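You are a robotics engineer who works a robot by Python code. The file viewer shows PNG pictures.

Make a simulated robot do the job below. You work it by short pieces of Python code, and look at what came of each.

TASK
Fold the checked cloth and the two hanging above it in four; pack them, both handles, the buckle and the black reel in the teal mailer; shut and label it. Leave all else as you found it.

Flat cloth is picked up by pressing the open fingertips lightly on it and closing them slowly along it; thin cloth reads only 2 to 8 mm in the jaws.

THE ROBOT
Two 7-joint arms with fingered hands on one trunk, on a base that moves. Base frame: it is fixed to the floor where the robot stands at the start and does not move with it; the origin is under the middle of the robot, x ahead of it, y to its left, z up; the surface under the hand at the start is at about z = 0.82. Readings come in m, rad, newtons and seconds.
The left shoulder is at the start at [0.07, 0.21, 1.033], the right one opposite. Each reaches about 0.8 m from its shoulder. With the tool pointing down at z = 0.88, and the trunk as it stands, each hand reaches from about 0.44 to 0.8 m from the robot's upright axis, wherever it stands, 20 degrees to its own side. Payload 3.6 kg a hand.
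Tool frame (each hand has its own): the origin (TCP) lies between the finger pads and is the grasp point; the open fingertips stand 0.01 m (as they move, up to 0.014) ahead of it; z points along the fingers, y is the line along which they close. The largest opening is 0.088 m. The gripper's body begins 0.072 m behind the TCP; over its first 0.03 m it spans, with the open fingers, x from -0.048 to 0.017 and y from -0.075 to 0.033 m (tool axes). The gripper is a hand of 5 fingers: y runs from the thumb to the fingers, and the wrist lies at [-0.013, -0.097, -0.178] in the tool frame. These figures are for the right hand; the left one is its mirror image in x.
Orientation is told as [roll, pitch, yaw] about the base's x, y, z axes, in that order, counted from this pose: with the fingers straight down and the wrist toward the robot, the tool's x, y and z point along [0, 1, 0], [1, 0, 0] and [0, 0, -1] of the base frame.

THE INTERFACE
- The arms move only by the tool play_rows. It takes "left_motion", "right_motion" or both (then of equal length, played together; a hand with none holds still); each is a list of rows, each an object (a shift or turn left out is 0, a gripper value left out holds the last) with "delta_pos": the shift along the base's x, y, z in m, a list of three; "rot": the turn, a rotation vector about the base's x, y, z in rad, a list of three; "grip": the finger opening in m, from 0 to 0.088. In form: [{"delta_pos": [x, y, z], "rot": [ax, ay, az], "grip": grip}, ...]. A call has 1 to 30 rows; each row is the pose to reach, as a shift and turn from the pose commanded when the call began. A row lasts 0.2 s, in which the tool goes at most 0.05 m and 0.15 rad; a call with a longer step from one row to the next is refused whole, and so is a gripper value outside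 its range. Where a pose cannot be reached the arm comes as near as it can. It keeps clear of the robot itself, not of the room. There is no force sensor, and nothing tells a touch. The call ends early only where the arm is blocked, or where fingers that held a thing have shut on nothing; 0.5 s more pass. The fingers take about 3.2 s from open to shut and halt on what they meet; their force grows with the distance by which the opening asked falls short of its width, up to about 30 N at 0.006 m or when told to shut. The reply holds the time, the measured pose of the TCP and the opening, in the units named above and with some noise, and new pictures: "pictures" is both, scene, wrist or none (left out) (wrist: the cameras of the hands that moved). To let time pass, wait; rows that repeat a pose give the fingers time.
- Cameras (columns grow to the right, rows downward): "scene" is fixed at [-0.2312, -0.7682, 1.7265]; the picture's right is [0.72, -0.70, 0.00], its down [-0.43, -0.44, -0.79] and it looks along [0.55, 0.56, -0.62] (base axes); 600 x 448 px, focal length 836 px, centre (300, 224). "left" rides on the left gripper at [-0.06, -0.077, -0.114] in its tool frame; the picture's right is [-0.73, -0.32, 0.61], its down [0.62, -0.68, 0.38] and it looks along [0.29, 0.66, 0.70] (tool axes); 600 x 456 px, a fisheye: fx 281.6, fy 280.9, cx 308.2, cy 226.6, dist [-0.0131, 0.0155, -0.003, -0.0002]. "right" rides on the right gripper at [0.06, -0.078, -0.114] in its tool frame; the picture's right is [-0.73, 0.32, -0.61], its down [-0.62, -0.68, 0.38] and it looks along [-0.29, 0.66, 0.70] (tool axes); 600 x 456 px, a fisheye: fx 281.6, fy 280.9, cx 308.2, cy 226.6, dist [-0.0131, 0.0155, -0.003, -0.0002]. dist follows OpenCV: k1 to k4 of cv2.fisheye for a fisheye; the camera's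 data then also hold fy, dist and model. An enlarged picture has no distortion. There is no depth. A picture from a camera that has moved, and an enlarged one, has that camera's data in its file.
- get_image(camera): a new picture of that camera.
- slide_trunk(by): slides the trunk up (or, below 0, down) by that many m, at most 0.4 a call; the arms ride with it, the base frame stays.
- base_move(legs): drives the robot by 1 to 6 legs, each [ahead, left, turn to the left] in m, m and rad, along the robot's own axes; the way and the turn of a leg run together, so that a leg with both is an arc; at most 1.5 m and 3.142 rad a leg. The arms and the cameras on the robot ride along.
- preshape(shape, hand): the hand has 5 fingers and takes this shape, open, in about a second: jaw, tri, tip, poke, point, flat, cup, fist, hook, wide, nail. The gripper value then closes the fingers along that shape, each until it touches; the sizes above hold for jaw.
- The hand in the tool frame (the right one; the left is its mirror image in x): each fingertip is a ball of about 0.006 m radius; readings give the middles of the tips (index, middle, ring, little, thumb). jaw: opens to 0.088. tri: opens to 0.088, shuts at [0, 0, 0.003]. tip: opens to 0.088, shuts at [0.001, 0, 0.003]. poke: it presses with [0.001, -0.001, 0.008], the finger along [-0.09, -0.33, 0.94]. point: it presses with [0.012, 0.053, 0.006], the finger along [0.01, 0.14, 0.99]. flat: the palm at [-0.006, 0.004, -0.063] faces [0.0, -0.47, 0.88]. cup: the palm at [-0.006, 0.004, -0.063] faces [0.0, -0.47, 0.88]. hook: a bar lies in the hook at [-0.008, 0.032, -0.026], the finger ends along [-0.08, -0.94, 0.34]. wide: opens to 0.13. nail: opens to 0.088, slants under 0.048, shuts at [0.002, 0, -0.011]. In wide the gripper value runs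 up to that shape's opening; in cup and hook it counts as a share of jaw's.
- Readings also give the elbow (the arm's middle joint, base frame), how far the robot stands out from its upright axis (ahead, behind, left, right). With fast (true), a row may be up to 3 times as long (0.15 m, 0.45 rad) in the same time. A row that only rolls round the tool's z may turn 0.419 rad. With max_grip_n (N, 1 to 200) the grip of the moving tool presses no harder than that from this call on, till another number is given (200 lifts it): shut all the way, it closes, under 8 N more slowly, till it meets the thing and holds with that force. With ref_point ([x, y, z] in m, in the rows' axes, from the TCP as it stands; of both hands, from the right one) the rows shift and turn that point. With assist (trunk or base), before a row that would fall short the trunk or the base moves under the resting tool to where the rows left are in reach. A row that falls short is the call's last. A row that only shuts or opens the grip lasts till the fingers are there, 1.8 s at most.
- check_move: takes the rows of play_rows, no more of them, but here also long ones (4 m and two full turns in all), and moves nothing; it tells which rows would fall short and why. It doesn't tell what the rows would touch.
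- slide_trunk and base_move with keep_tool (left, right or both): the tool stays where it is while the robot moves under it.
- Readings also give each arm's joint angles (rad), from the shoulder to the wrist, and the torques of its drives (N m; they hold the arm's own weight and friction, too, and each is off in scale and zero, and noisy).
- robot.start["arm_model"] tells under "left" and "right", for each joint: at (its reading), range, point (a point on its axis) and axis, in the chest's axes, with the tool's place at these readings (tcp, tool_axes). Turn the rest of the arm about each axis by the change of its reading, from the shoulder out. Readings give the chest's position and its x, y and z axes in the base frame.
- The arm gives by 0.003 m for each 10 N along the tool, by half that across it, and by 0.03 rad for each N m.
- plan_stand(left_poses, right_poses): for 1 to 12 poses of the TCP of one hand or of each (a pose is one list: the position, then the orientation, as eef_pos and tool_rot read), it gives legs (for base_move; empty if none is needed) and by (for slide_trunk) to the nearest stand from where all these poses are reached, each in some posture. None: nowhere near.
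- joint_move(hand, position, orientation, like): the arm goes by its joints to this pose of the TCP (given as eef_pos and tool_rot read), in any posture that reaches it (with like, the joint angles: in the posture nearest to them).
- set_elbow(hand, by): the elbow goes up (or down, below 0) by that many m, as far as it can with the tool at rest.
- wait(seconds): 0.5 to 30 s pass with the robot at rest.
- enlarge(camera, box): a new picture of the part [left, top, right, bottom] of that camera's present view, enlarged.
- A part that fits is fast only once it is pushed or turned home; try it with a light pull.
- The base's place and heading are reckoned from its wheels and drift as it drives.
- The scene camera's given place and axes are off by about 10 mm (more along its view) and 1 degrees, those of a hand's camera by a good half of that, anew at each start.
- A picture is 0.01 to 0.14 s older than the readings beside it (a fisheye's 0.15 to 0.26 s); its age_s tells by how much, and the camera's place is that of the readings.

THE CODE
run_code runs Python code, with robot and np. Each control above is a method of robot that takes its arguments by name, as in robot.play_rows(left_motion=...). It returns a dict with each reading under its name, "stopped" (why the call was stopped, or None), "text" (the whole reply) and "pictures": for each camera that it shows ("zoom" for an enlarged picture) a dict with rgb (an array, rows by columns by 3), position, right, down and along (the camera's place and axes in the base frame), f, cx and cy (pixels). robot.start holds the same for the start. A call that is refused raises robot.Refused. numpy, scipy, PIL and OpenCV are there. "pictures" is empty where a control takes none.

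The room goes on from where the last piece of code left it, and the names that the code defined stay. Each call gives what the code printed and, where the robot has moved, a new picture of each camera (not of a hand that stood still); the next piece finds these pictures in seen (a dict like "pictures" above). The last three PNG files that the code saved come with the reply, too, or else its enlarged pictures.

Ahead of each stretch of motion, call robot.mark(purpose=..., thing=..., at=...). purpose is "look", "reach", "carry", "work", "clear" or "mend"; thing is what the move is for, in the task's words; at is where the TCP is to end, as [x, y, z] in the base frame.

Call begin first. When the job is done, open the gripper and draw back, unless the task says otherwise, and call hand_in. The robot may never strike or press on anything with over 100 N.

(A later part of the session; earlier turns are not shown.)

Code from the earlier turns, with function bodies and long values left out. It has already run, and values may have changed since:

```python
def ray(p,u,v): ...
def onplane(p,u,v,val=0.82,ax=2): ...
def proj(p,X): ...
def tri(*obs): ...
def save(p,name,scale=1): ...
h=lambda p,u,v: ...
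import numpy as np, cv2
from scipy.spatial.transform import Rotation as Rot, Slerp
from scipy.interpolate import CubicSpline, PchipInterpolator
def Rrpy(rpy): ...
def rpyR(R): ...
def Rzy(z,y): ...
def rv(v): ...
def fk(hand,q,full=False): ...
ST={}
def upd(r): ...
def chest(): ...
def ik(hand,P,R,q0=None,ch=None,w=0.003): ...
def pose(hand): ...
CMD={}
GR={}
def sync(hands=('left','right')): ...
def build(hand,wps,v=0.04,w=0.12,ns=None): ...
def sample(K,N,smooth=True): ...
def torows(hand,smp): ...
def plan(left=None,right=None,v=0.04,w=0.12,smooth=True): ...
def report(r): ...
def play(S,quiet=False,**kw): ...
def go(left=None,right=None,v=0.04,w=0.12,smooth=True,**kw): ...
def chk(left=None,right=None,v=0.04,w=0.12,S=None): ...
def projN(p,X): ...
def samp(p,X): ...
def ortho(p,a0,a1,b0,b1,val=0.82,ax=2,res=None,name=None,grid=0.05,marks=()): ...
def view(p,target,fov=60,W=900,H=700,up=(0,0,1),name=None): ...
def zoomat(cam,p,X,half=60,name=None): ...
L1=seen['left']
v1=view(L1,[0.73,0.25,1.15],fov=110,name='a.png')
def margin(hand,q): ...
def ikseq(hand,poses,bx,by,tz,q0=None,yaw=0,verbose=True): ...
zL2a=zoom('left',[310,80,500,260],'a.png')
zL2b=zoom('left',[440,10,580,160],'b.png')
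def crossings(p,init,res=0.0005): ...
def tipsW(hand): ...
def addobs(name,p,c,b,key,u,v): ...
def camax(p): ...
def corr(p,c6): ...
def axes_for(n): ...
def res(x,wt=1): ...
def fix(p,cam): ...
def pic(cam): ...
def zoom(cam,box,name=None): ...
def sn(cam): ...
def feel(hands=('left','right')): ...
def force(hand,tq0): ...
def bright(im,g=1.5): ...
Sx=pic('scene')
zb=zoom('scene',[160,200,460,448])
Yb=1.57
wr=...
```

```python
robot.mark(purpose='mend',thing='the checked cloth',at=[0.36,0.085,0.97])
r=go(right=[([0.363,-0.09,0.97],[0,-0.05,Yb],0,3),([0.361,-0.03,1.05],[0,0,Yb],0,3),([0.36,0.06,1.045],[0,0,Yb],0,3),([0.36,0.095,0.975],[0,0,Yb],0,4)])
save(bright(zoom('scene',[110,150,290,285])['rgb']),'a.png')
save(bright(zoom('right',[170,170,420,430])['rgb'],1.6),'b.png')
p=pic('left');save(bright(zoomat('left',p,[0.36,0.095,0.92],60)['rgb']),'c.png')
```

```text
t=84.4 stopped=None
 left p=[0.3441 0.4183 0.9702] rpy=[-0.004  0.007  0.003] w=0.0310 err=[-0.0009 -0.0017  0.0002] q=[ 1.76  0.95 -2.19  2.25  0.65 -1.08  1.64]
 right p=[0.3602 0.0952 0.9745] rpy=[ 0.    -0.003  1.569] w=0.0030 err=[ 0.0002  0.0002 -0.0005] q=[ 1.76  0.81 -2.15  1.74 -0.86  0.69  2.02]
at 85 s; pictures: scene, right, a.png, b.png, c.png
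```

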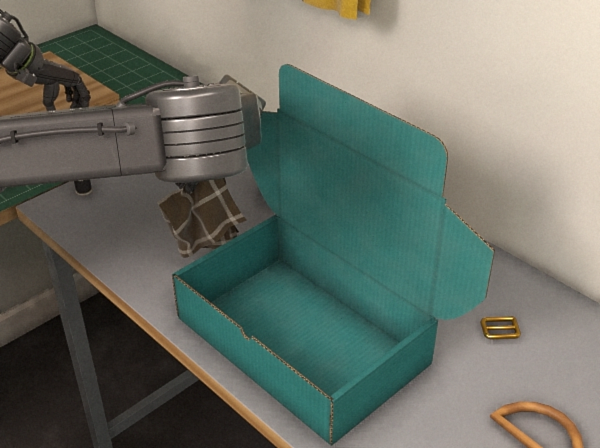

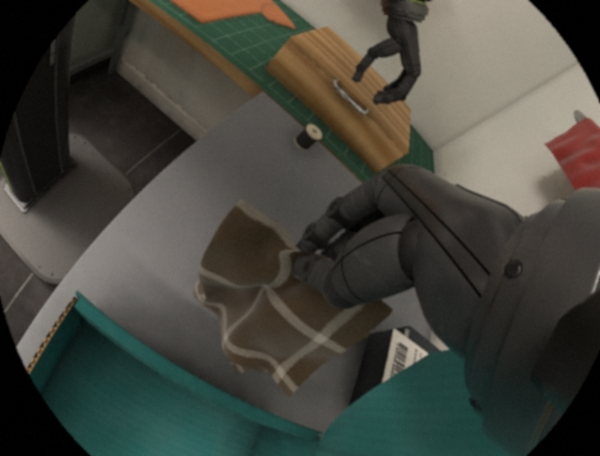

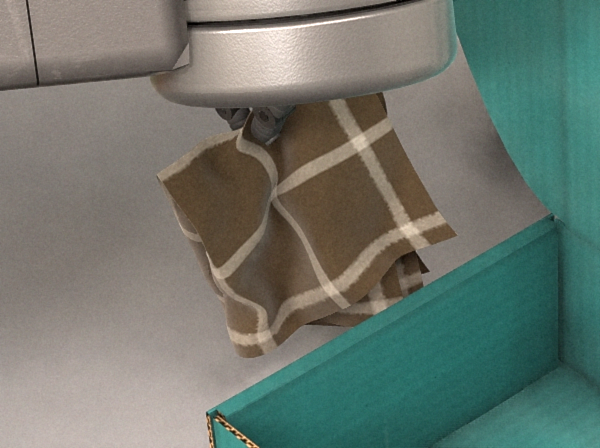

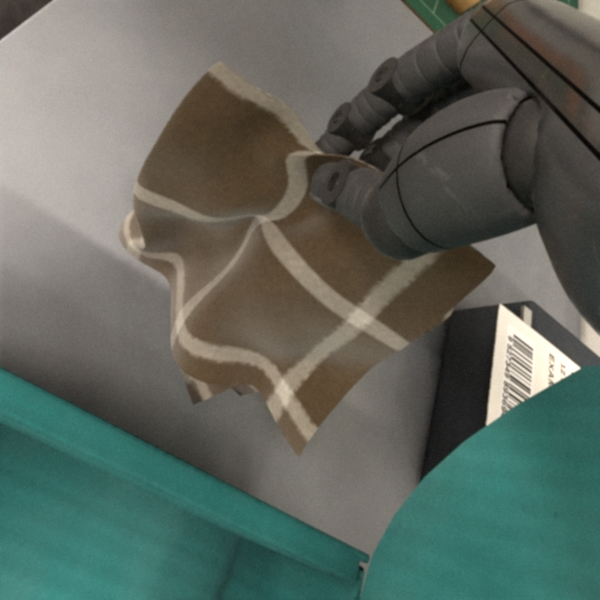

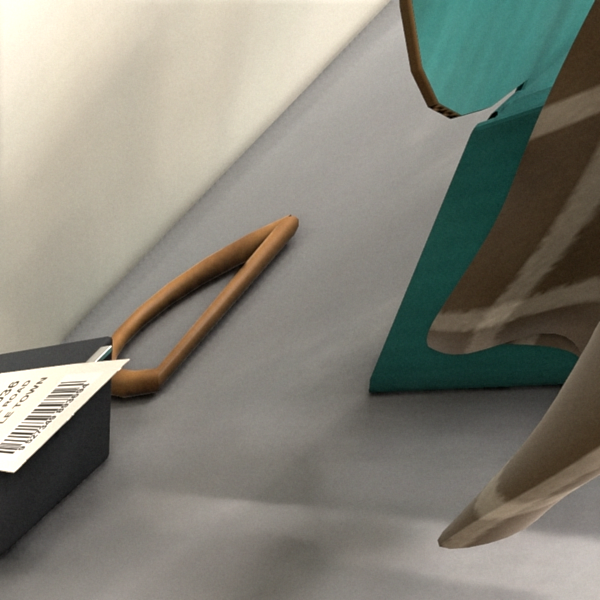

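```python
robot.mark(purpose='carry',thing='the checked cloth',at=[0.363,-0.15,0.85])
wr=[([0.36,0.055,0.953],[0,-0.08,Yb],0,3),([0.361,0.015,0.938],[0,-0.18,Yb],0,3),([0.362,-0.025,0.925],[0,-0.25,Yb],0,3),([0.363,-0.05,0.895],[0,-0.3,Yb],0,3),([0.363,-0.07,0.868],[0,-0.3,Yb],0,3)]
r=go(right=wr)
save(bright(zoom('scene',[160,200,340,335])['rgb']),'a.png')
save(bright(zoom('right',[170,110,420,370])['rgb'],1.8),'b.png')
```

```text
t=88.2 stopped=None
 left p=[0.3442 0.4177 0.9703] rpy=[-0.004  0.007  0.003] w=0.0310 err=[-0.0008 -0.0023  0.0003] q=[ 1.76  0.95 -2.19  2.25  0.65 -1.08  1.64]
 right p=[ 0.3628 -0.0706  0.868 ] rpy=[-0.003 -0.3    1.574] w=0.0030 err=[-0.0002 -0.0006  0.    ] q=[ 1.2   0.97 -1.84  1.09 -0.4   1.14  1.1 ]
at 88 s; pictures: scene, right, a.png, b.png
```

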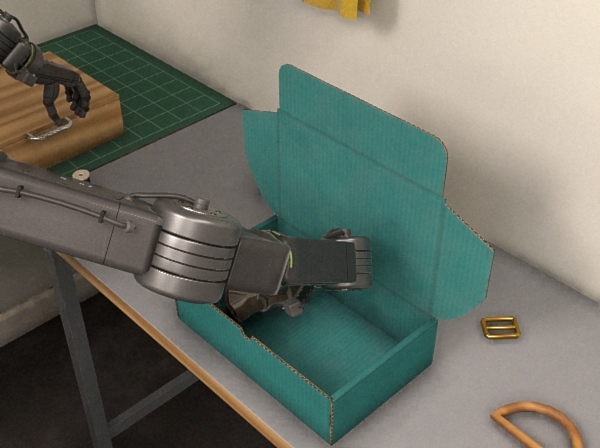

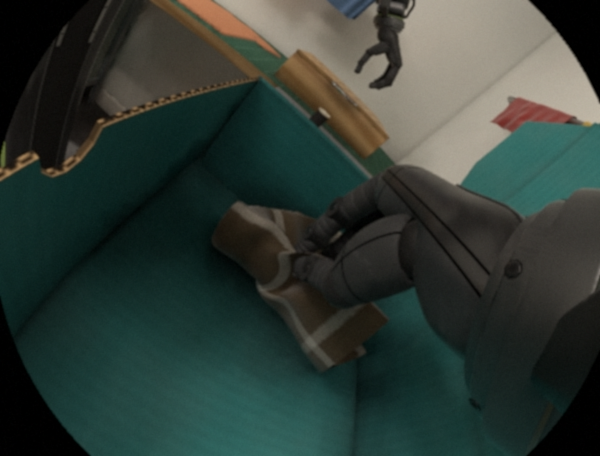

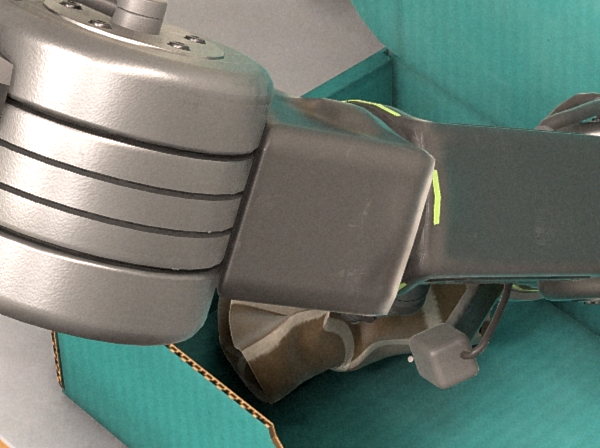

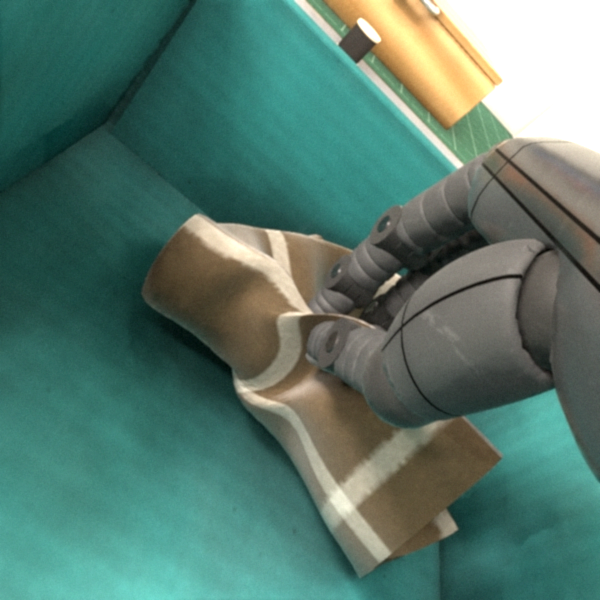

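```python
O=[0,-0.25,Yb]
wr=[([0.363,-0.10,0.856],O,0,3),([0.363,-0.125,0.849],O,0,3),([0.363,-0.152,0.847],[0,-0.2,Yb],0.03,5),([0.363,-0.162,0.858],[0,-0.15,Yb],0.036,2)]
r=go(right=wr,quiet=True)
robot.mark(purpose='clear',thing='the checked cloth',at=[0.35,-0.10,1.0])
r=go(right=[([0.362,-0.16,0.90],[0,-0.1,Yb],0.04,2),([0.35,-0.11,0.99],[0,0,1.3],0.04,4)])
save(bright(zoom('scene',[180,220,340,340])['rgb']),'a.png')
p=zoom('right',[130,150,380,400]);save(bright(p['rgb'],1.8),'b.png');save(bright(ortho(p,0.25,0.48,-0.22,0.03,val=0.83,grid=0.02),1.8),'c.png')
```

```text
t=93.4 stopped=None
 left p=[0.3444 0.4176 0.9702] rpy=[-0.004  0.007  0.003] w=0.0310 err=[-0.0006 -0.0024  0.0002] q=[ 1.77  0.95 -2.19  2.25  0.65 -1.08  1.64]
 right p=[ 0.3503 -0.1107  0.9899] rpy=[-0.002  0.     1.299] w=0.0382 err=[ 0.0003 -0.0007 -0.0001] q=[ 1.72  1.29 -2.03  1.63 -0.9   0.97  1.86]
at 93 s; pictures: scene, right, a.png, b.png, c.png
```

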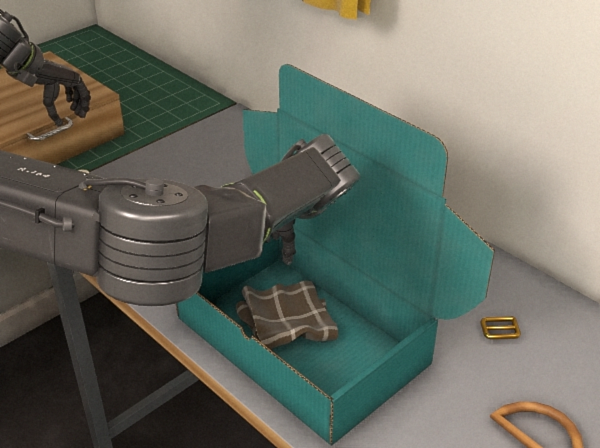

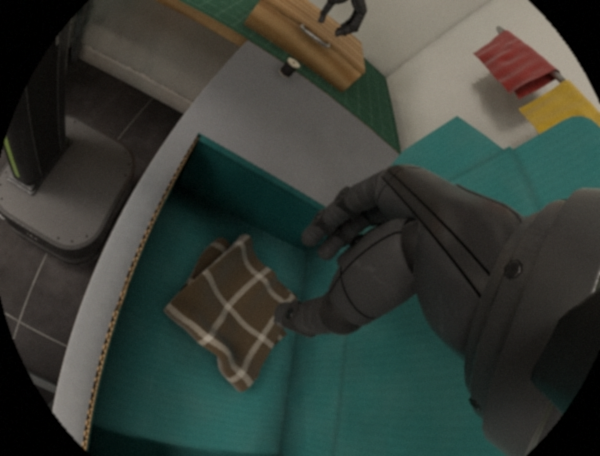

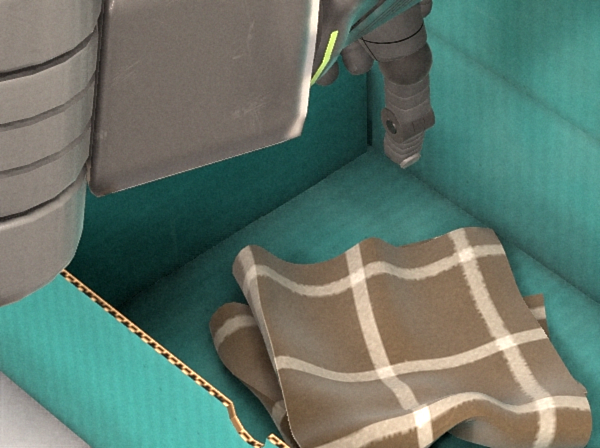

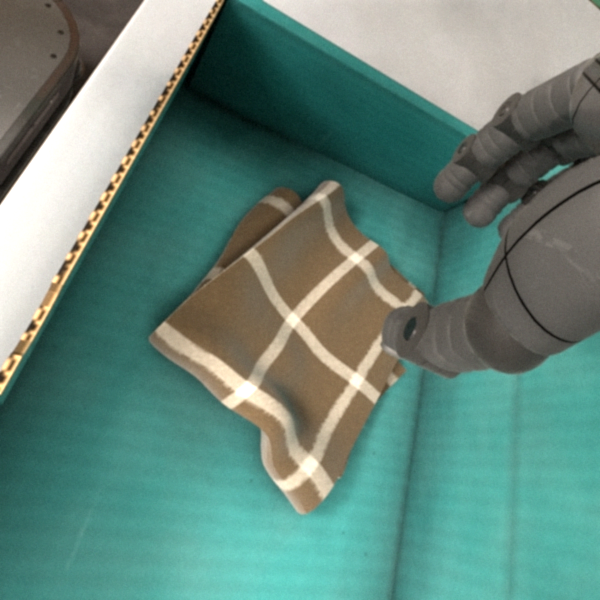

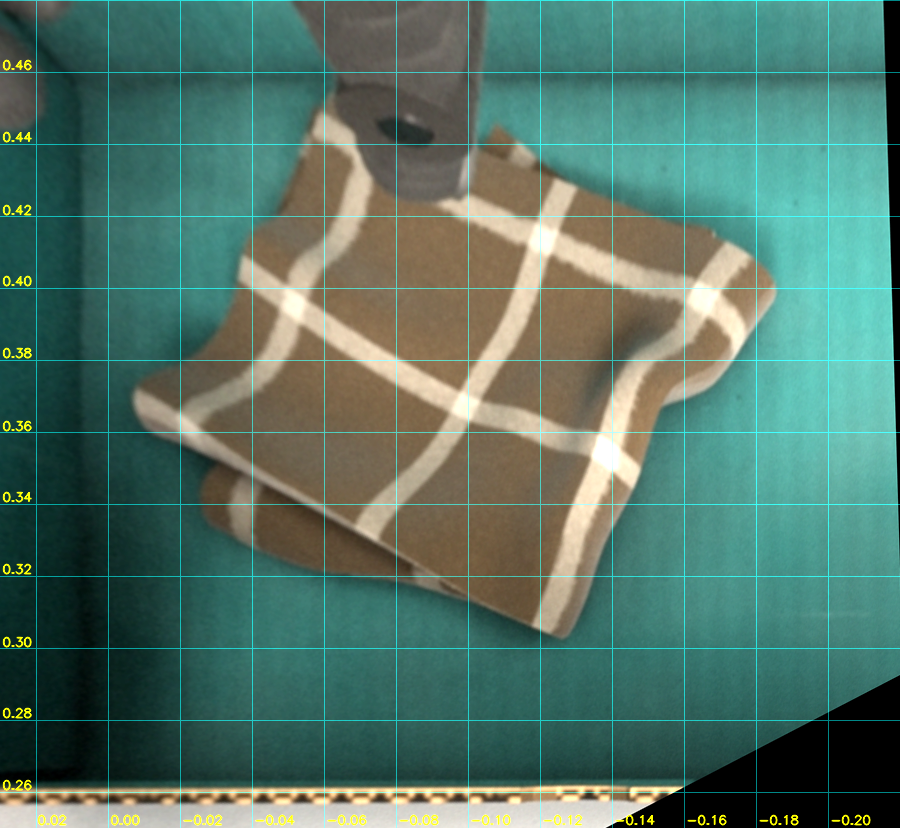

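```python
zs1=zoom('scene',[225,265,353,361]);save(bright(zs1['rgb'],1.6),'a.png')
zr1=zoom('right',[155,225,315,400]);save(bright(zr1['rgb'],1.8),'b.png')
p=pic('left');print(proj(p,[0.37,-0.08,0.85]))
```

```text
[639.3551  27.8012]
at 93 s; pictures: a.png, b.png
```

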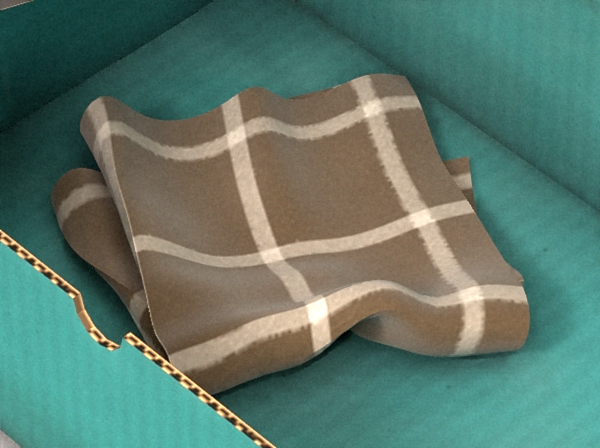

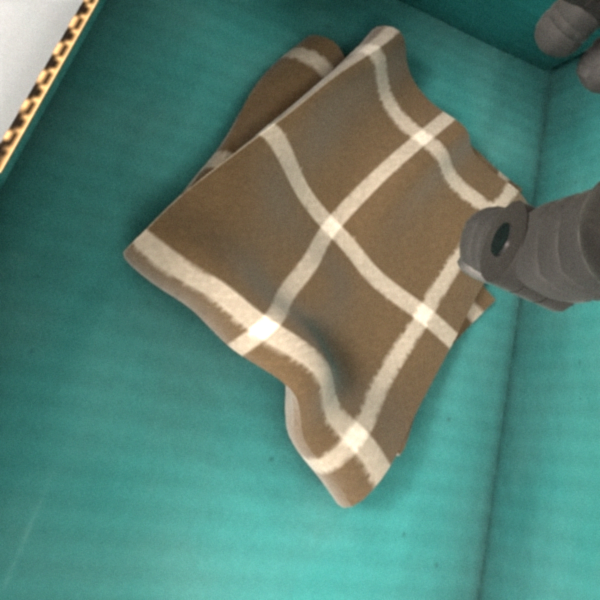

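```python
for n,a,b in [('c1',(237,137),(421,137)),('c2',(271,256),(332,226)),('c3',(316,309),(261,330)),('c4',(421,217),(423,314)),('c5',(473,297),(356,436)),('TL',(100,98),(385,28)),('lowerL',(75,170),(320,38)),('lowcorner',(470,158),(495,301))]:
    print(n,tri((zs1,*a),(zr1,*b)))
```

```text
c1 (array([ 0.3916, -0.0563,  0.8393]), [0.0013, 0.0013])
c2 (array([ 0.3673, -0.0999,  0.8323]), [0.001, 0.001])
c3 (array([ 0.3472, -0.1427,  0.8538]), [0.0011, 0.0011])
c4 (array([ 0.4128, -0.1218,  0.8341]), [0.0016, 0.0016])
c5 (array([ 0.3925, -0.1658,  0.844 ]), [0.0016, 0.0016])
TL (array([ 0.3541, -0.0315,  0.8646]), [0.0018, 0.0018])
lowerL (array([ 0.335 , -0.0402,  0.8512]), [0.0022, 0.0022])
lowcorner (array([ 0.4497, -0.1074,  0.8262]), [0.0017, 0.0017])
at 93 s; pictures: none, as the robot has not moved
```

```python
PT=-1.0;OR=[0,PT,0];RR=Rrpy(OR);tz=RR[:,2];print(tz)
rail=np.array([0.664,0,1.281])
gl=rail+[0,0.243,0];gr=rail+[0,0.058,0]
wl=[([0.40,0.36,1.13],[0,-0.25,0],0.034),([0.47,0.29,1.29],[0,-0.7,0],0.036),(gl-0.07*tz,OR,0.036)]
wr=[([0.375,0.0,1.13],[0,-0.15,0.6],0.036),([0.43,0.05,1.30],[0,-0.6,0.1],0.036),(gr-0.07*tz,OR,0.036)]
S=plan(wl,wr)
def simq(S,step=1):
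    for h_ in S:
        q=np.array(ST[h_+'_joint angles']);cp,cR=chest()
        for i,(P,R,g) in enumerate(S[h_]):
            q,e,a=ik(h_,P,R,q)
            if i%step==0 or i==len(S[h_])-1:
                pts=fk(h_,q,True)[2]@cR.T+cp;print(h_,i,P.round(3),'e%.3f'%e,q.round(2),'el',pts[3].round(2),'wr',pts[5].round(2))
simq(S,3)
chk(left=wl+[(gl,OR)],right=wr+[(gr,OR)])
```

```text
[ 0.8415  0.     -0.5403]
left 0 [0.353 0.411 0.997] e0.000 [ 1.81  0.94 -2.16  2.26  0.67 -1.11  1.64] el [0.15 0.67 1.29] wr [0.25 0.42 1.17]
left 3 [0.38  0.381 1.077] e0.000 [ 1.94  0.87 -2.05  2.27  0.77 -1.2   1.64] el [0.16 0.66 1.32] wr [0.26 0.39 1.24]
left 6 [0.41  0.349 1.159] e0.000 [ 2.05  0.76 -1.95  2.21  0.82 -1.26  1.64] el [0.17 0.63 1.36] wr [0.26 0.36 1.3 ]
left 9 [0.442 0.313 1.252] e0.000 [ 2.15  0.64 -1.87  2.1   0.78 -1.31  1.65] el [0.18 0.6  1.39] wr [0.27 0.33 1.35]
left 12 [0.489 0.28  1.299] e0.000 [ 2.14  0.5  -1.87  1.93  0.58 -1.29  1.7 ] el [0.2  0.57 1.4 ] wr [0.3  0.29 1.36]
left 15 [0.572 0.252 1.317] e0.000 [ 2.03  0.33 -1.91  1.58  0.35 -1.14  1.75] el [0.23 0.52 1.38] wr [0.37 0.26 1.34]
left 16 [0.605 0.243 1.319] e0.000 [ 1.98  0.26 -1.92  1.41  0.26 -1.07  1.79] el [0.24 0.49 1.37] wr [0.4  0.26 1.33]
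right 0 [ 0.352 -0.087  1.011] e0.000 [ 1.78  1.31 -2.03  1.73 -0.97  0.88  2.07] el [ 0.05 -0.27  1.26] wr [ 0.32 -0.19  1.19]
right 3 [ 0.364 -0.028  1.08 ] e0.000 [ 1.95  1.33 -2.03  2.   -1.34  0.73  2.86] el [ 0.05 -0.27  1.28] wr [ 0.3  -0.12  1.25]
right 6 [0.381 0.011 1.159] e0.017 [ 2.51  1.14 -2.53  1.97 -1.07  0.52  2.96] el [ 0.05 -0.25  1.36] wr [ 0.3  -0.1   1.31]
right 9 [0.405 0.04  1.262] e0.031 [ 2.65  1.01 -2.53  1.88 -0.85  0.4   2.96] el [ 0.06 -0.23  1.4 ] wr [ 0.31 -0.09  1.39]
right 12 [0.45  0.053 1.306] e0.038 [ 2.61  0.92 -2.53  1.8  -0.76  0.1   2.96] el [ 0.07 -0.21  1.41] wr [ 0.33 -0.08  1.39]
right 15 [0.559 0.058 1.318] e0.000 [ 2.42  0.6  -2.43  1.79  0.27 -0.82  2.08] el [ 0.14 -0.14  1.44] wr [0.36 0.04 1.35]
right 16 [0.605 0.058 1.319] e0.000 [ 2.28  0.53 -2.39  1.6   0.15 -0.81  2.16] el [ 0.17 -0.12  1.42] wr [0.4  0.05 1.33]
19 rows; right hand would fall short: row 5, 6, 7, 8, 9, 10, 11, 12, 13, 14, 15, 16, 17, 18, 19 (row 5: joint 3, 7 at its end (1 is at the shoulder); short by 0.006 m and 0.035 rad; another posture of the arm reaches the last pose; with assist the robot looks for a place from which the rows are in reach)
left fingertips at the last pose, as now bent (base frame): [[0.676, 0.237, 1.297], [0.676, 0.251, 1.297], [0.674, 0.265, 1.299], [0.667, 0.278, 1.306], [0.653, 0.242, 1.263]]
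right fingertips at the last pose, as now bent (base frame): [[0.682, 0.063, 1.301], [0.682, 0.049, 1.301], [0.678, 0.035, 1.303], [0.671, 0.022, 1.31], [0.652, 0.058, 1.257]]
at 93 s; pictures: scene
```

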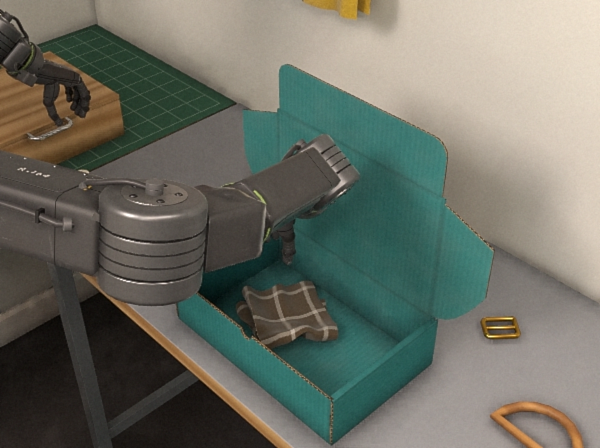

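```python
def fkw(hand,q):
    cp,cR=chest();P,R,pts=fk(hand,q,True);return cR@P+cp,cR@R,pts@cR.T+cp
def jpath(hand,targets,g1=None,v=0.042,w=0.125,q0=None,verbose=True):
    """targets: list of (P,R/rpy,qseed); smooth joint-space path -> samples"""
    q=np.array(ST[hand+'_joint angles']) if q0 is None else q0;Q=[q]
    for P,R,qs in targets:
        R=Rrpy(R) if np.ndim(R)==1 else R
        qq,e,a=ik(hand,P,R,Q[-1] if qs is None else np.array(qs));Q.append(qq)
        if verbose: print('target',np.round(P,3),qq.round(2),'e%.4f a%.3f'%(e,a))
    Q=np.array(Q);t=np.r_[0,np.cumsum(np.linalg.norm(np.diff(Q,axis=0),axis=1))];f=PchipInterpolator(t,Q)
    ts=np.linspace(0,t[-1],200);F=[fkw(hand,f(x)) for x in ts]
    Pe,Re=np.array(targets[-1][0],float),(Rrpy(targets[-1][1]) if np.ndim(targets[-1][1])==1 else targets[-1][1])
    d0=CMD[hand][0]-F[0][0];d1=Pe-F[-1][0];r0=Rot.from_matrix(CMD[hand][1]@F[0][1].T).as_rotvec();r1=Rot.from_matrix(Re@F[-1][1].T).as_rotvec()
    s=np.linspace(0,1,200);PP=[F[i][0]+d0*(1-s[i])+d1*s[i] for i in range(200)];RR_=[rv(r0*(1-s[i])+r1*s[i])@F[i][1] for i in range(200)]
    c=np.r_[0,np.cumsum([max(np.linalg.norm(PP[i+1]-PP[i])/v,Rot.from_matrix(RR_[i+1]@RR_[i].T).magnitude()/w) for i in range(199)])]
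    def resample(n):
        idx=[int(np.argmin(abs(c-c[-1]*k/n))) for k in range(1,n+1)];idx[-1]=199
        g0=GR[hand];gg=g0 if g1 is None else g1
        return [(PP[i],RR_[i],g0+(gg-g0)*min(1,1.3*(k+1)/n)) for k,i in enumerate(idx)],idx
    n=int(np.ceil(c[-1]));smp,idx=resample(n)
    if verbose:
        for i in idx[::2]: print('  ',PP[i].round(3),rpyR(RR_[i]).round(2),'wr',F[i][2][5].round(2),'el',F[i][2][3].round(2))
    jpath.resample=lambda n:resample(n)[0];jpath.q=Q[-1]
    return smp
def chkS(S):
    n=len(next(iter(S.values())));idx=np.unique(np.linspace(0,n-1,min(n,30)).round().astype(int))
    t=robot.check_move(**{h_+'_motion':torows(h_,[S[h_][i] for i in idx]) for h_ in S})['text'];print(n,'rows;',t.split('\n')[0]);return 'every row is in reach' in t
def pad(S):
    n=max(len(s) for s in S.values());return {h_:S[h_]+[S[h_][-1]]*(n-len(S[h_])) for h_ in S}
sr=jpath('right',[([0.37,0.03,1.14],[0,-0.15,0.3],[2.0,0.9,-2.05,2.1,0.2,-0.9,1.9]),([0.44,0.05,1.30],[0,-0.6,0.05],[2.15,0.7,-2.0,2.1,0.5,-1.1,1.8]),(gr-0.07*tz,OR,[2.0,0.45,-1.95,1.6,0.2,-1.0,1.9])],0.036)
fr=jpath.resample
sl=jpath('left',[([0.42,0.34,1.17],[0,-0.35,0],None),(gl-0.07*tz,OR,None)],0.036,verbose=False);fl=jpath.resample
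n=max(len(sr),len(sl));S=dict(left=fl(n),right=fr(n));chkS(S)
```

```text
target [0.37 0.03 1.14] [ 2.19  1.16 -2.1   2.25  1.15 -0.91  0.97] e0.0001 a0.001
target [0.44 0.05 1.3 ] [ 2.36  0.96 -2.    2.14  0.85 -1.05  1.4 ] e0.0000 a0.000
target [0.605 0.058 1.319] [ 2.05  0.67 -2.02  1.6   0.15 -0.84  1.82] e0.0000 a0.000
   [ 0.355 -0.082  1.002] [-0.02 -0.11  1.3 ] wr [ 0.33 -0.2   1.17] el [ 0.06 -0.27  1.26]
   [ 0.369 -0.023  1.037] [-0.06 -0.37  1.27] wr [ 0.32 -0.17  1.17] el [ 0.06 -0.27  1.26]
   [0.385 0.021 1.077] [-0.05 -0.59  1.15] wr [ 0.31 -0.14  1.17] el [ 0.06 -0.27  1.26]
   [0.402 0.046 1.109] [ 0.06 -0.71  0.89] wr [ 0.3  -0.12  1.18] el [ 0.06 -0.27  1.27]
   [0.409 0.055 1.117] [ 0.21 -0.64  0.59] wr [ 0.29 -0.09  1.2 ] el [ 0.07 -0.26  1.27]
   [0.396 0.057 1.109] [ 0.25 -0.44  0.42] wr [ 0.27 -0.06  1.22] el [ 0.07 -0.26  1.28]
   [0.375 0.05  1.109] [ 0.18 -0.24  0.35] wr [ 0.26 -0.04  1.25] el [ 0.07 -0.26  1.3 ]
   [0.373 0.029 1.147] [-0.02 -0.16  0.29] wr [ 0.26 -0.02  1.31] el [ 0.08 -0.25  1.33]
   [0.409 0.035 1.226] [-0.05 -0.37  0.17] wr [0.26 0.01 1.36] el [ 0.09 -0.23  1.36]
   [0.437 0.049 1.295] [-0.   -0.58  0.06] wr [0.26 0.03 1.39] el [ 0.1  -0.22  1.38]
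   [0.496 0.061 1.349] [ 0.08 -0.82 -0.06] wr [0.3  0.05 1.4 ] el [ 0.13 -0.19  1.4 ]
   [0.575 0.061 1.347] [ 0.08 -0.98 -0.08] wr [0.37 0.05 1.36] el [ 0.17 -0.16  1.38]
24 rows; every row is in reach
at 93 s; pictures: scene
```

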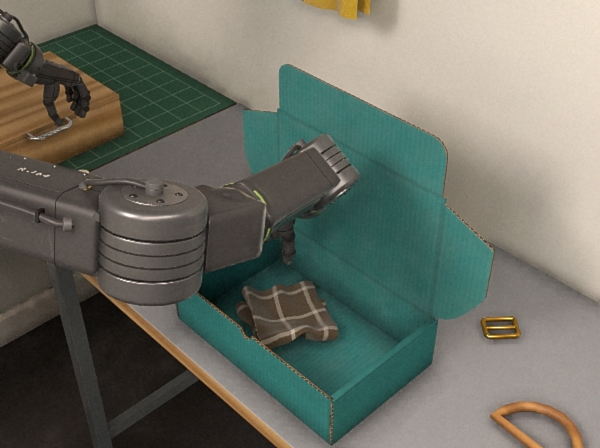

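```python
for via in ([0.42,0.05,1.28],[0.40,0.05,1.27]):
    sr=jpath('right',[(via,[0,-0.8,0.2],[2.15,0.9,-2.1,2.2,0.2,-0.8,1.85]),(gr-0.07*tz,OR,[2.0,0.55,-2.0,1.6,0.15,-0.9,1.85])],0.036);fr=jpath.resample
    n=max(len(sr),len(sl));S=dict(left=fl(n),right=fr(n));ok=chkS(S)
```

```text
target [0.42 0.05 1.28] [ 2.37  1.12 -2.16  2.32  0.42 -0.88  1.6 ] e0.0000 a0.000
target [0.605 0.058 1.319] [ 2.05  0.67 -2.01  1.6   0.15 -0.84  1.82] e0.0000 a0.000
   [ 0.364 -0.08   1.014] [-0.06 -0.1   1.3 ] wr [ 0.33 -0.19  1.18] el [ 0.06 -0.27  1.26]
   [ 0.385 -0.029  1.065] [-0.16 -0.29  1.29] wr [ 0.33 -0.16  1.21] el [ 0.06 -0.27  1.27]
   [0.4   0.021 1.131] [-0.26 -0.51  1.25] wr [ 0.31 -0.13  1.24] el [ 0.06 -0.27  1.28]
   [0.409 0.057 1.198] [-0.29 -0.72  1.14] wr [ 0.29 -0.1   1.27] el [ 0.06 -0.27  1.29]
   [0.414 0.072 1.25 ] [-0.22 -0.86  0.92] wr [ 0.27 -0.07  1.29] el [ 0.06 -0.26  1.31]
   [0.418 0.067 1.278] [-0.07 -0.91  0.59] wr [ 0.25 -0.04  1.31] el [ 0.05 -0.26  1.32]
   [0.42  0.05  1.283] [ 0.03 -0.86  0.29] wr [ 0.24 -0.02  1.33] el [ 0.06 -0.26  1.34]
   [0.449 0.054 1.287] [-0.03 -0.82  0.19] wr [0.26 0.01 1.34] el [ 0.09 -0.23  1.36]
   [0.526 0.052 1.307] [-0.02 -0.9   0.1 ] wr [0.33 0.02 1.34] el [ 0.14 -0.19  1.37]
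   [0.605 0.058 1.319] [ 0. -1. -0.] wr [0.4  0.05 1.33] el [ 0.19 -0.15  1.36]
19 rows; every row is in reach
target [0.4  0.05 1.27] [ 2.36  1.17 -2.15  2.41  0.4  -0.92  1.6 ] e0.0000 a0.000
target [0.605 0.058 1.319] [ 2.05  0.67 -2.01  1.6   0.15 -0.84  1.82] e0.0000 a0.000
   [ 0.363 -0.077  1.014] [-0.07 -0.11  1.3 ] wr [ 0.33 -0.19  1.18] el [ 0.06 -0.27  1.26]
   [ 0.383 -0.016  1.07 ] [-0.18 -0.32  1.3 ] wr [ 0.32 -0.15  1.21] el [ 0.06 -0.27  1.27]
   [0.393 0.032 1.129] [-0.27 -0.52  1.27] wr [ 0.31 -0.12  1.23] el [ 0.06 -0.27  1.28]
   [0.397 0.073 1.199] [-0.3  -0.73  1.16] wr [ 0.28 -0.08  1.26] el [ 0.06 -0.27  1.29]
   [0.398 0.086 1.248] [-0.22 -0.87  0.91] wr [ 0.25 -0.05  1.29] el [ 0.05 -0.26  1.31]
   [0.399 0.077 1.27 ] [-0.08 -0.9   0.58] wr [ 0.23 -0.03  1.31] el [ 0.05 -0.26  1.32]
   [0.4   0.054 1.272] [ 0.02 -0.84  0.27] wr [ 0.21 -0.01  1.32] el [ 0.05 -0.26  1.33]
   [0.445 0.05  1.281] [-0.02 -0.83  0.17] wr [0.25 0.01 1.33] el [ 0.09 -0.23  1.36]
   [0.526 0.048 1.304] [-0.02 -0.9   0.07] wr [0.33 0.02 1.34] el [ 0.14 -0.2   1.37]
   [0.605 0.058 1.319] [ 0. -1. -0.] wr [0.4  0.05 1.33] el [ 0.19 -0.15  1.36]
19 rows; every row is in reach
at 93 s; pictures: scene
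```

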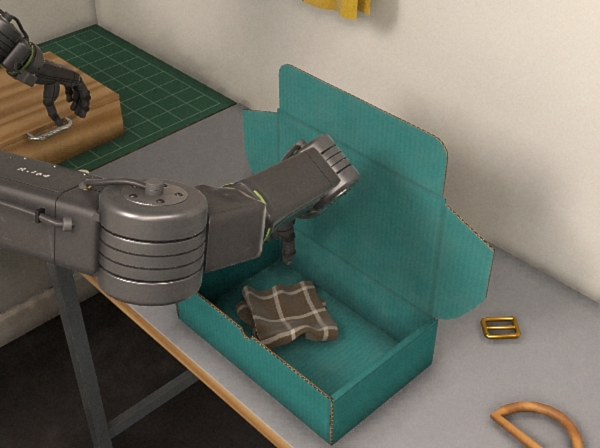

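```python
robot.mark(purpose='reach',thing='the yellow hanging cloth',at=list(gl))
play(S)
L5=pic('left');R5=pic('right')
zl5=zoom('left',[230,60,530,360],'a.png');zr5=zoom('right',[80,60,380,360],'b.png')
```

```text
t=98.5 stopped=None
 left p=[0.6049 0.2421 1.3186] rpy=[-0.007 -0.998  0.009] w=0.0355 err=[-0.0002 -0.0009 -0.0002] q=[ 2.    0.26 -1.95  1.43  0.28 -1.08  1.82]
 right p=[0.6065 0.0582 1.3188] rpy=[-0.004 -0.997  0.005] w=0.0350 err=[ 0.0014  0.0002 -0.    ] q=[ 2.1   0.65 -2.09  1.61  0.16 -0.84  1.87]
at 99 s; pictures: scene, right, left, a.png, b.png
```

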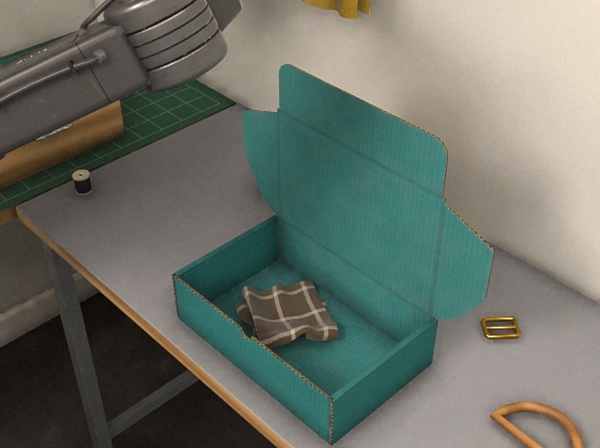

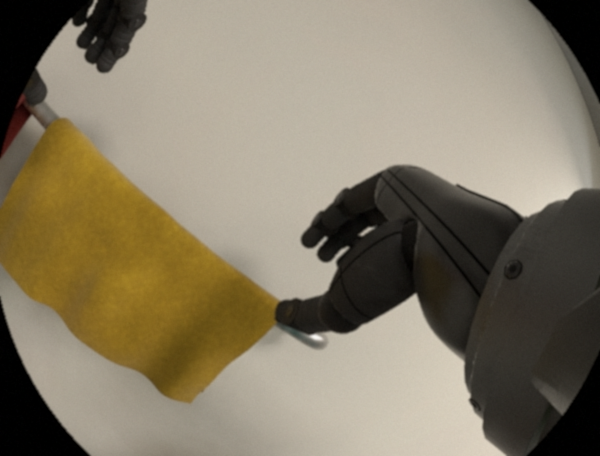

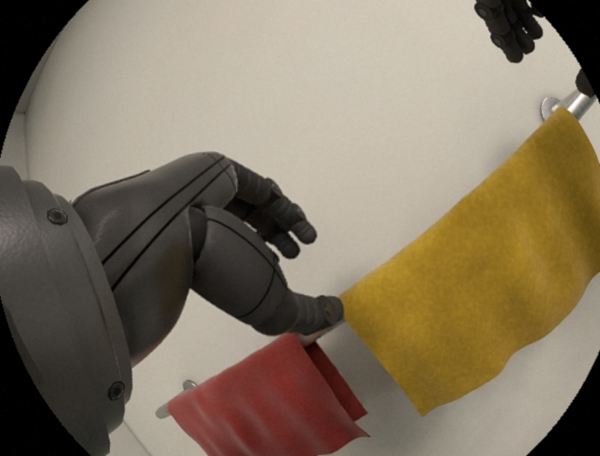

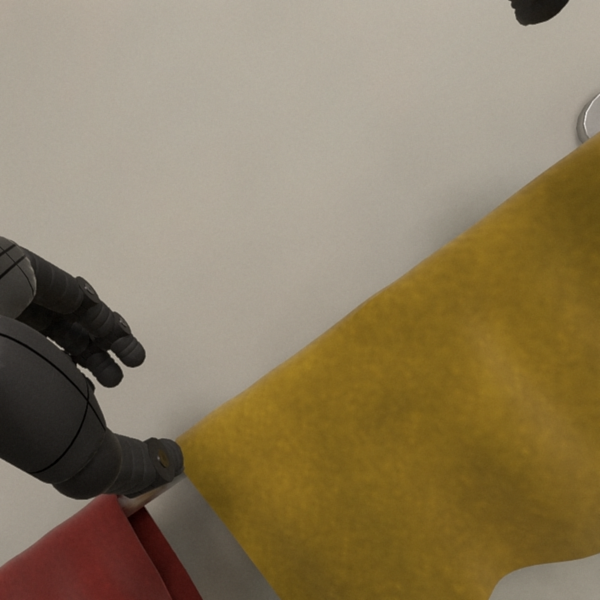

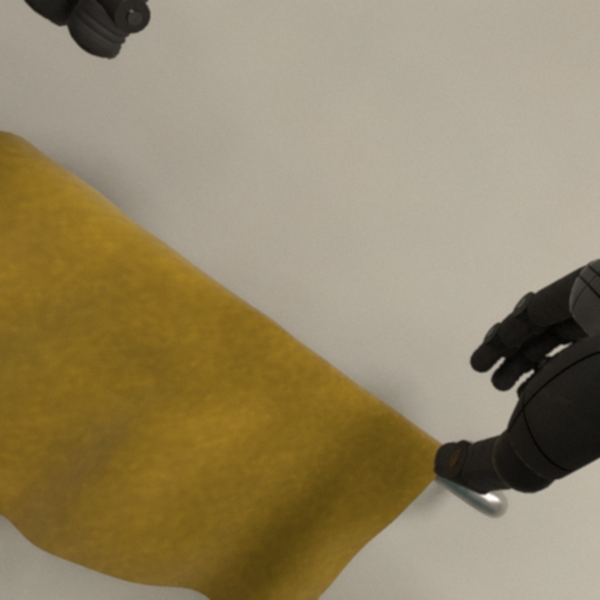

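```python
za5=zoom('right',[10,75,90,155],'a.png');zb5=zoom('left',[525,65,600,145],'b.png');zc5=zoom('left',[280,270,380,370],'c.png')
```

```text
at 99 s; pictures: a.png, b.png, c.png
```

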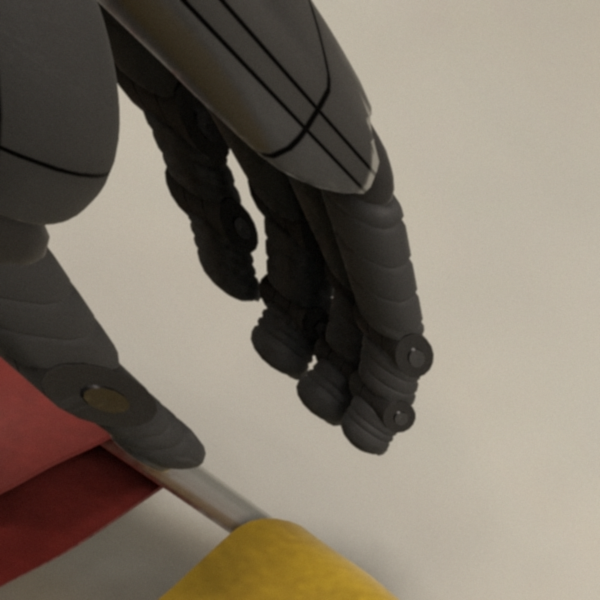

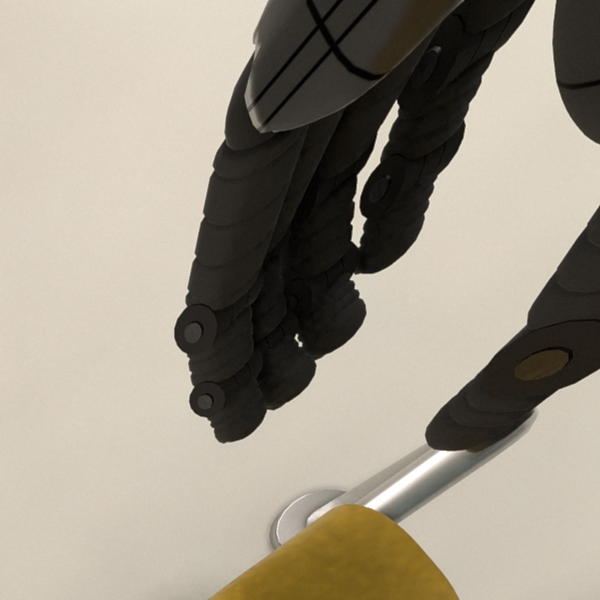

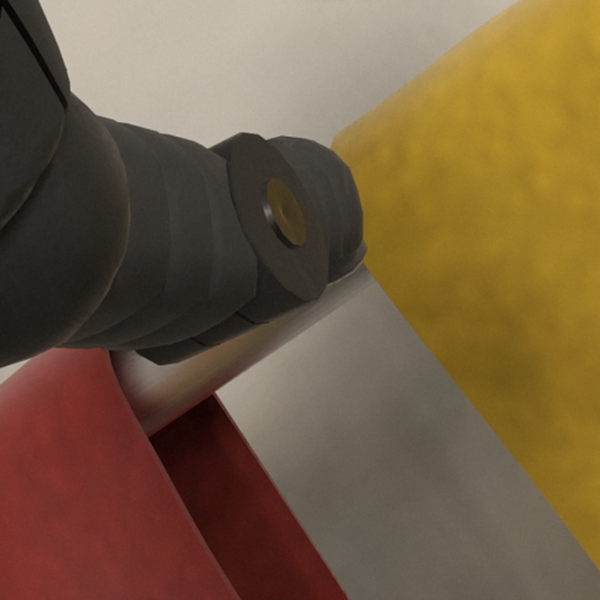

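```python
zL2af=fix(zL2a,'left');L1f=fix(L1,'left')
def v1f(u,v): return (L1f,*proj(L1,v1['position']+ray(v1,u,v)))
T=[((zb5,397,521),-1),((zb5,500,452),-1),((za5,230,530),-1),((za5,160,487),-1),((za5,270,518),1),((za5,203,468),1),((zc5,372,275),-1),((zc5,150,435),-1),
   ((zL2af,376,150),1),((zL2af,431,100),1),((zL2af,390,167),-1),((zL2af,449,119),-1),(v1f(418,233),1),(v1f(418,246),-1)]
A=[];b=[]
for (p,u,v),sg in T:
    d=ray(p,u,v)[[0,2]];d/=np.linalg.norm(d);n_=np.array([-d[1],d[0]]);o=np.array(p['position'])[[0,2]]
    A.append([*n_,sg]);b.append(n_@o)
A=np.array(A);b=np.array(b);x,*_=np.linalg.lstsq(A,b,rcond=None);print(x,(A@x-b).round(4))
print('yellow BL',tri((L5,423,416),(zL2af,579,248)),'BR',tri((R5,191,403),(fix(zL2b,'left'),408,402)))
print('ends',onplane(zc5,345,200,x[0]-0.008,0),onplane(zb5,385,515,x[0]-0.008,0),onplane(za5,240,525,x[0]-0.008,0))
print('red R end',onplane(zc5,120,385,x[0]-0.008,0), 'red front/back corner',onplane(L5,370,437,x[0]-0.008,0),onplane(L5,367,415,x[0]+0.008,0))
```

```text
[0.6659 1.2801 0.0072] [-0.0014 -0.0012 -0.0006  0.0012  0.0003 -0.0001  0.0002  0.0015  0.0003 -0.0011 -0.0001  0.0006  0.0005 -0.0002]
yellow BL (array([0.6608, 0.2676, 1.1632]), [0.0007, 0.0007]) BR (array([0.6632, 0.0427, 1.1744]), [0.0, 0.0])
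ends [0.6579 0.2633 1.2843] [0.6579 0.0306 1.2799] [0.6579 0.2672 1.2787]
red R end [0.6579 0.3093 1.281 ] red front/back corner [0.6579 0.3181 1.1664] [0.6739 0.3149 1.181 ]
at 99 s; pictures: none, as the robot has not moved
```

```python
rail=np.array([0.666,0,1.280])
gl=rail+[0,0.241,0]-0.0015*tz;gr=rail+[0,0.057,0]-0.0015*tz
r=go(left=[(gl-0.02*tz,OR,0.036,2),(gl,OR,0.036,3)],right=[(gr-0.02*tz,OR,0.036,2),(gr,OR,0.036,3)],quiet=True)
robot.mark(purpose='work',thing='the yellow hanging cloth',at=list(gl))
r=go(left=[(None,None,0.0,1),(None,None,0.0,3)],right=[(None,None,0.0,1),(None,None,0.0,3)],quiet=True,max_grip_n=4);feel()
def both(name,g=1.3):
    z1=zoom('right',[220,190,370,340]);z2=zoom('left',[250,190,400,340]);z3=zoom('right',[10,0,140,110]);z4=zoom('left',[470,0,600,110])
    save(bright(np.vstack([np.hstack([z2['rgb'],z1['rgb']]),np.hstack([z3['rgb'],z4['rgb']])]),g),name)
both('a.png')
```

```text
left cmd [0.6647 0.241  1.2808] err [-0.0027  0.      0.0034] w 0.008 tq [14.64, 1.95, 2.23, 0.96, 0.28, 0.03, 0.39]
    tips [[-0.0066, 0.0138, 0.0049], [0.0097, 0.0135, 0.0041], [0.0003, -0.0137, 0.0039]] lowest [1.2872 1.2873 1.2866 1.2872 1.2646]
right cmd [0.6647 0.057  1.2808] err [-0.0001 -0.0007  0.0031] w 0.0038 tq [12.71, -1.65, 3.77, -0.81, 0.29, 0.04, 0.07]
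    tips [[0.0046, 0.012, 0.0053], [-0.009, 0.0121, 0.0052], [0.0003, -0.0154, 0.0036]] lowest [1.2851 1.2853 1.286  1.2858 1.263 ]
at 103 s; pictures: scene, right, left, a.png
```

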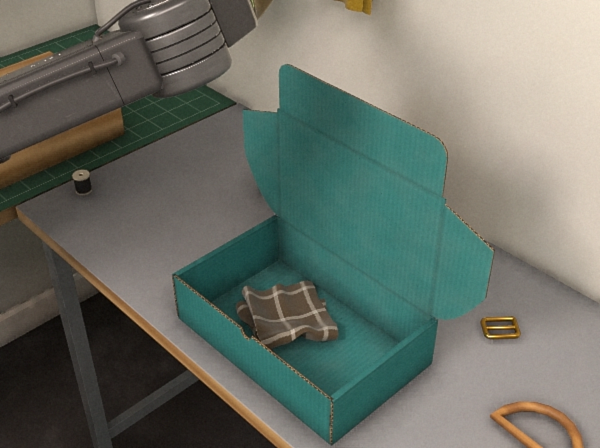

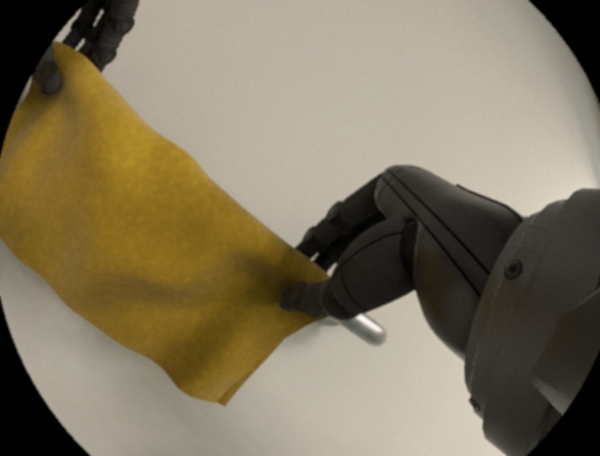

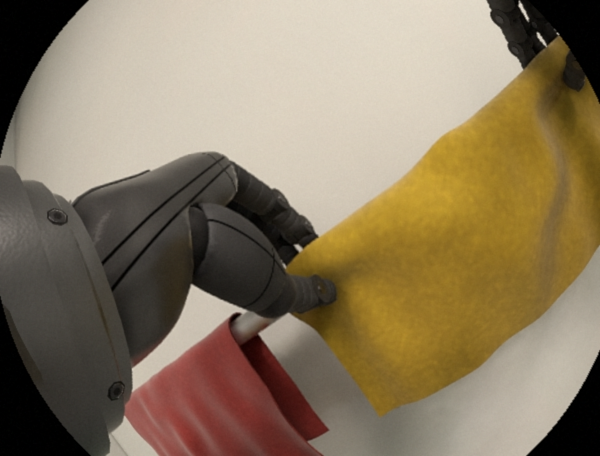

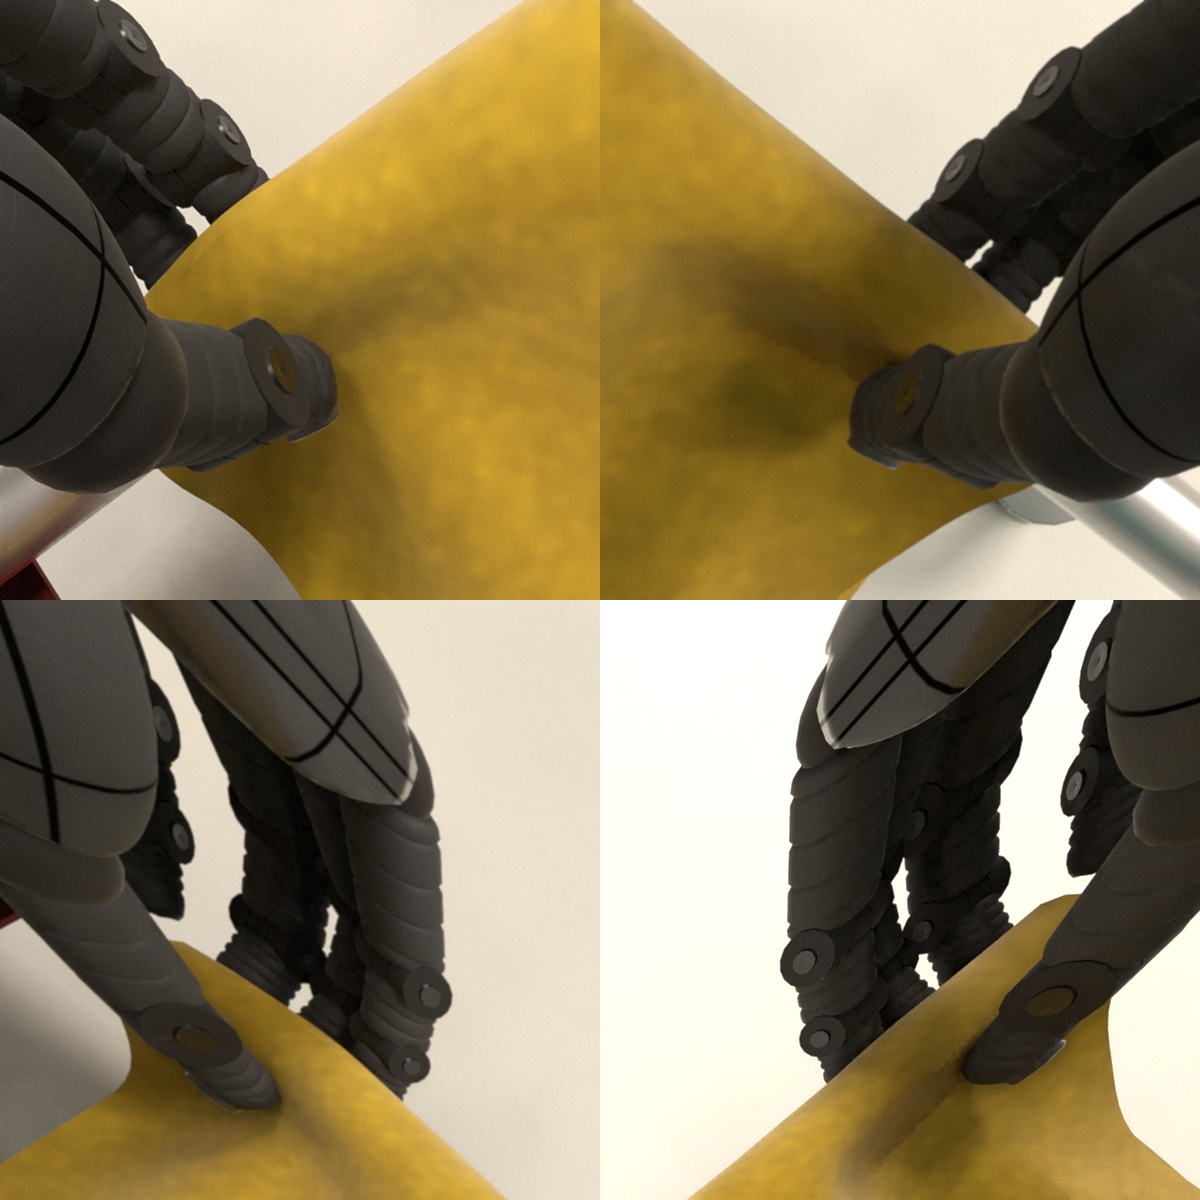

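```python
up=np.array([0,0,0.002])
r=go(left=[(gl-0.024*tz+up,OR,0.0,12)],right=[(gr-0.024*tz+up,OR,0.0,12)],quiet=True);feel()
both('a.png')
```

```text
left cmd [0.6445 0.241  1.2958] err [-0.0014 -0.0008  0.0005] w 0.0051 tq [19.14, 2.62, 3.91, -0.43, -0.66, -0.17, 0.45]
    tips [[-0.0054, 0.0075, 0.0034], [0.0089, 0.0085, 0.003], [0.0005, -0.0069, 0.0022]] lowest [1.2948 1.2958 1.2992 1.2992 1.2833]
right cmd [0.6445 0.057  1.2958] err [ 0.0005 -0.001   0.0005] w 0.0023 tq [15.39, -1.92, 6.4, -2.3, -0.42, -0.32, 0.07]
    tips [[0.0055, 0.0066, 0.0035], [-0.0095, 0.007, 0.0028], [0.001, -0.0071, 0.0019]] lowest [1.2939 1.2947 1.2905 1.2981 1.2833]
at 107 s; pictures: scene, right, left, a.png
```

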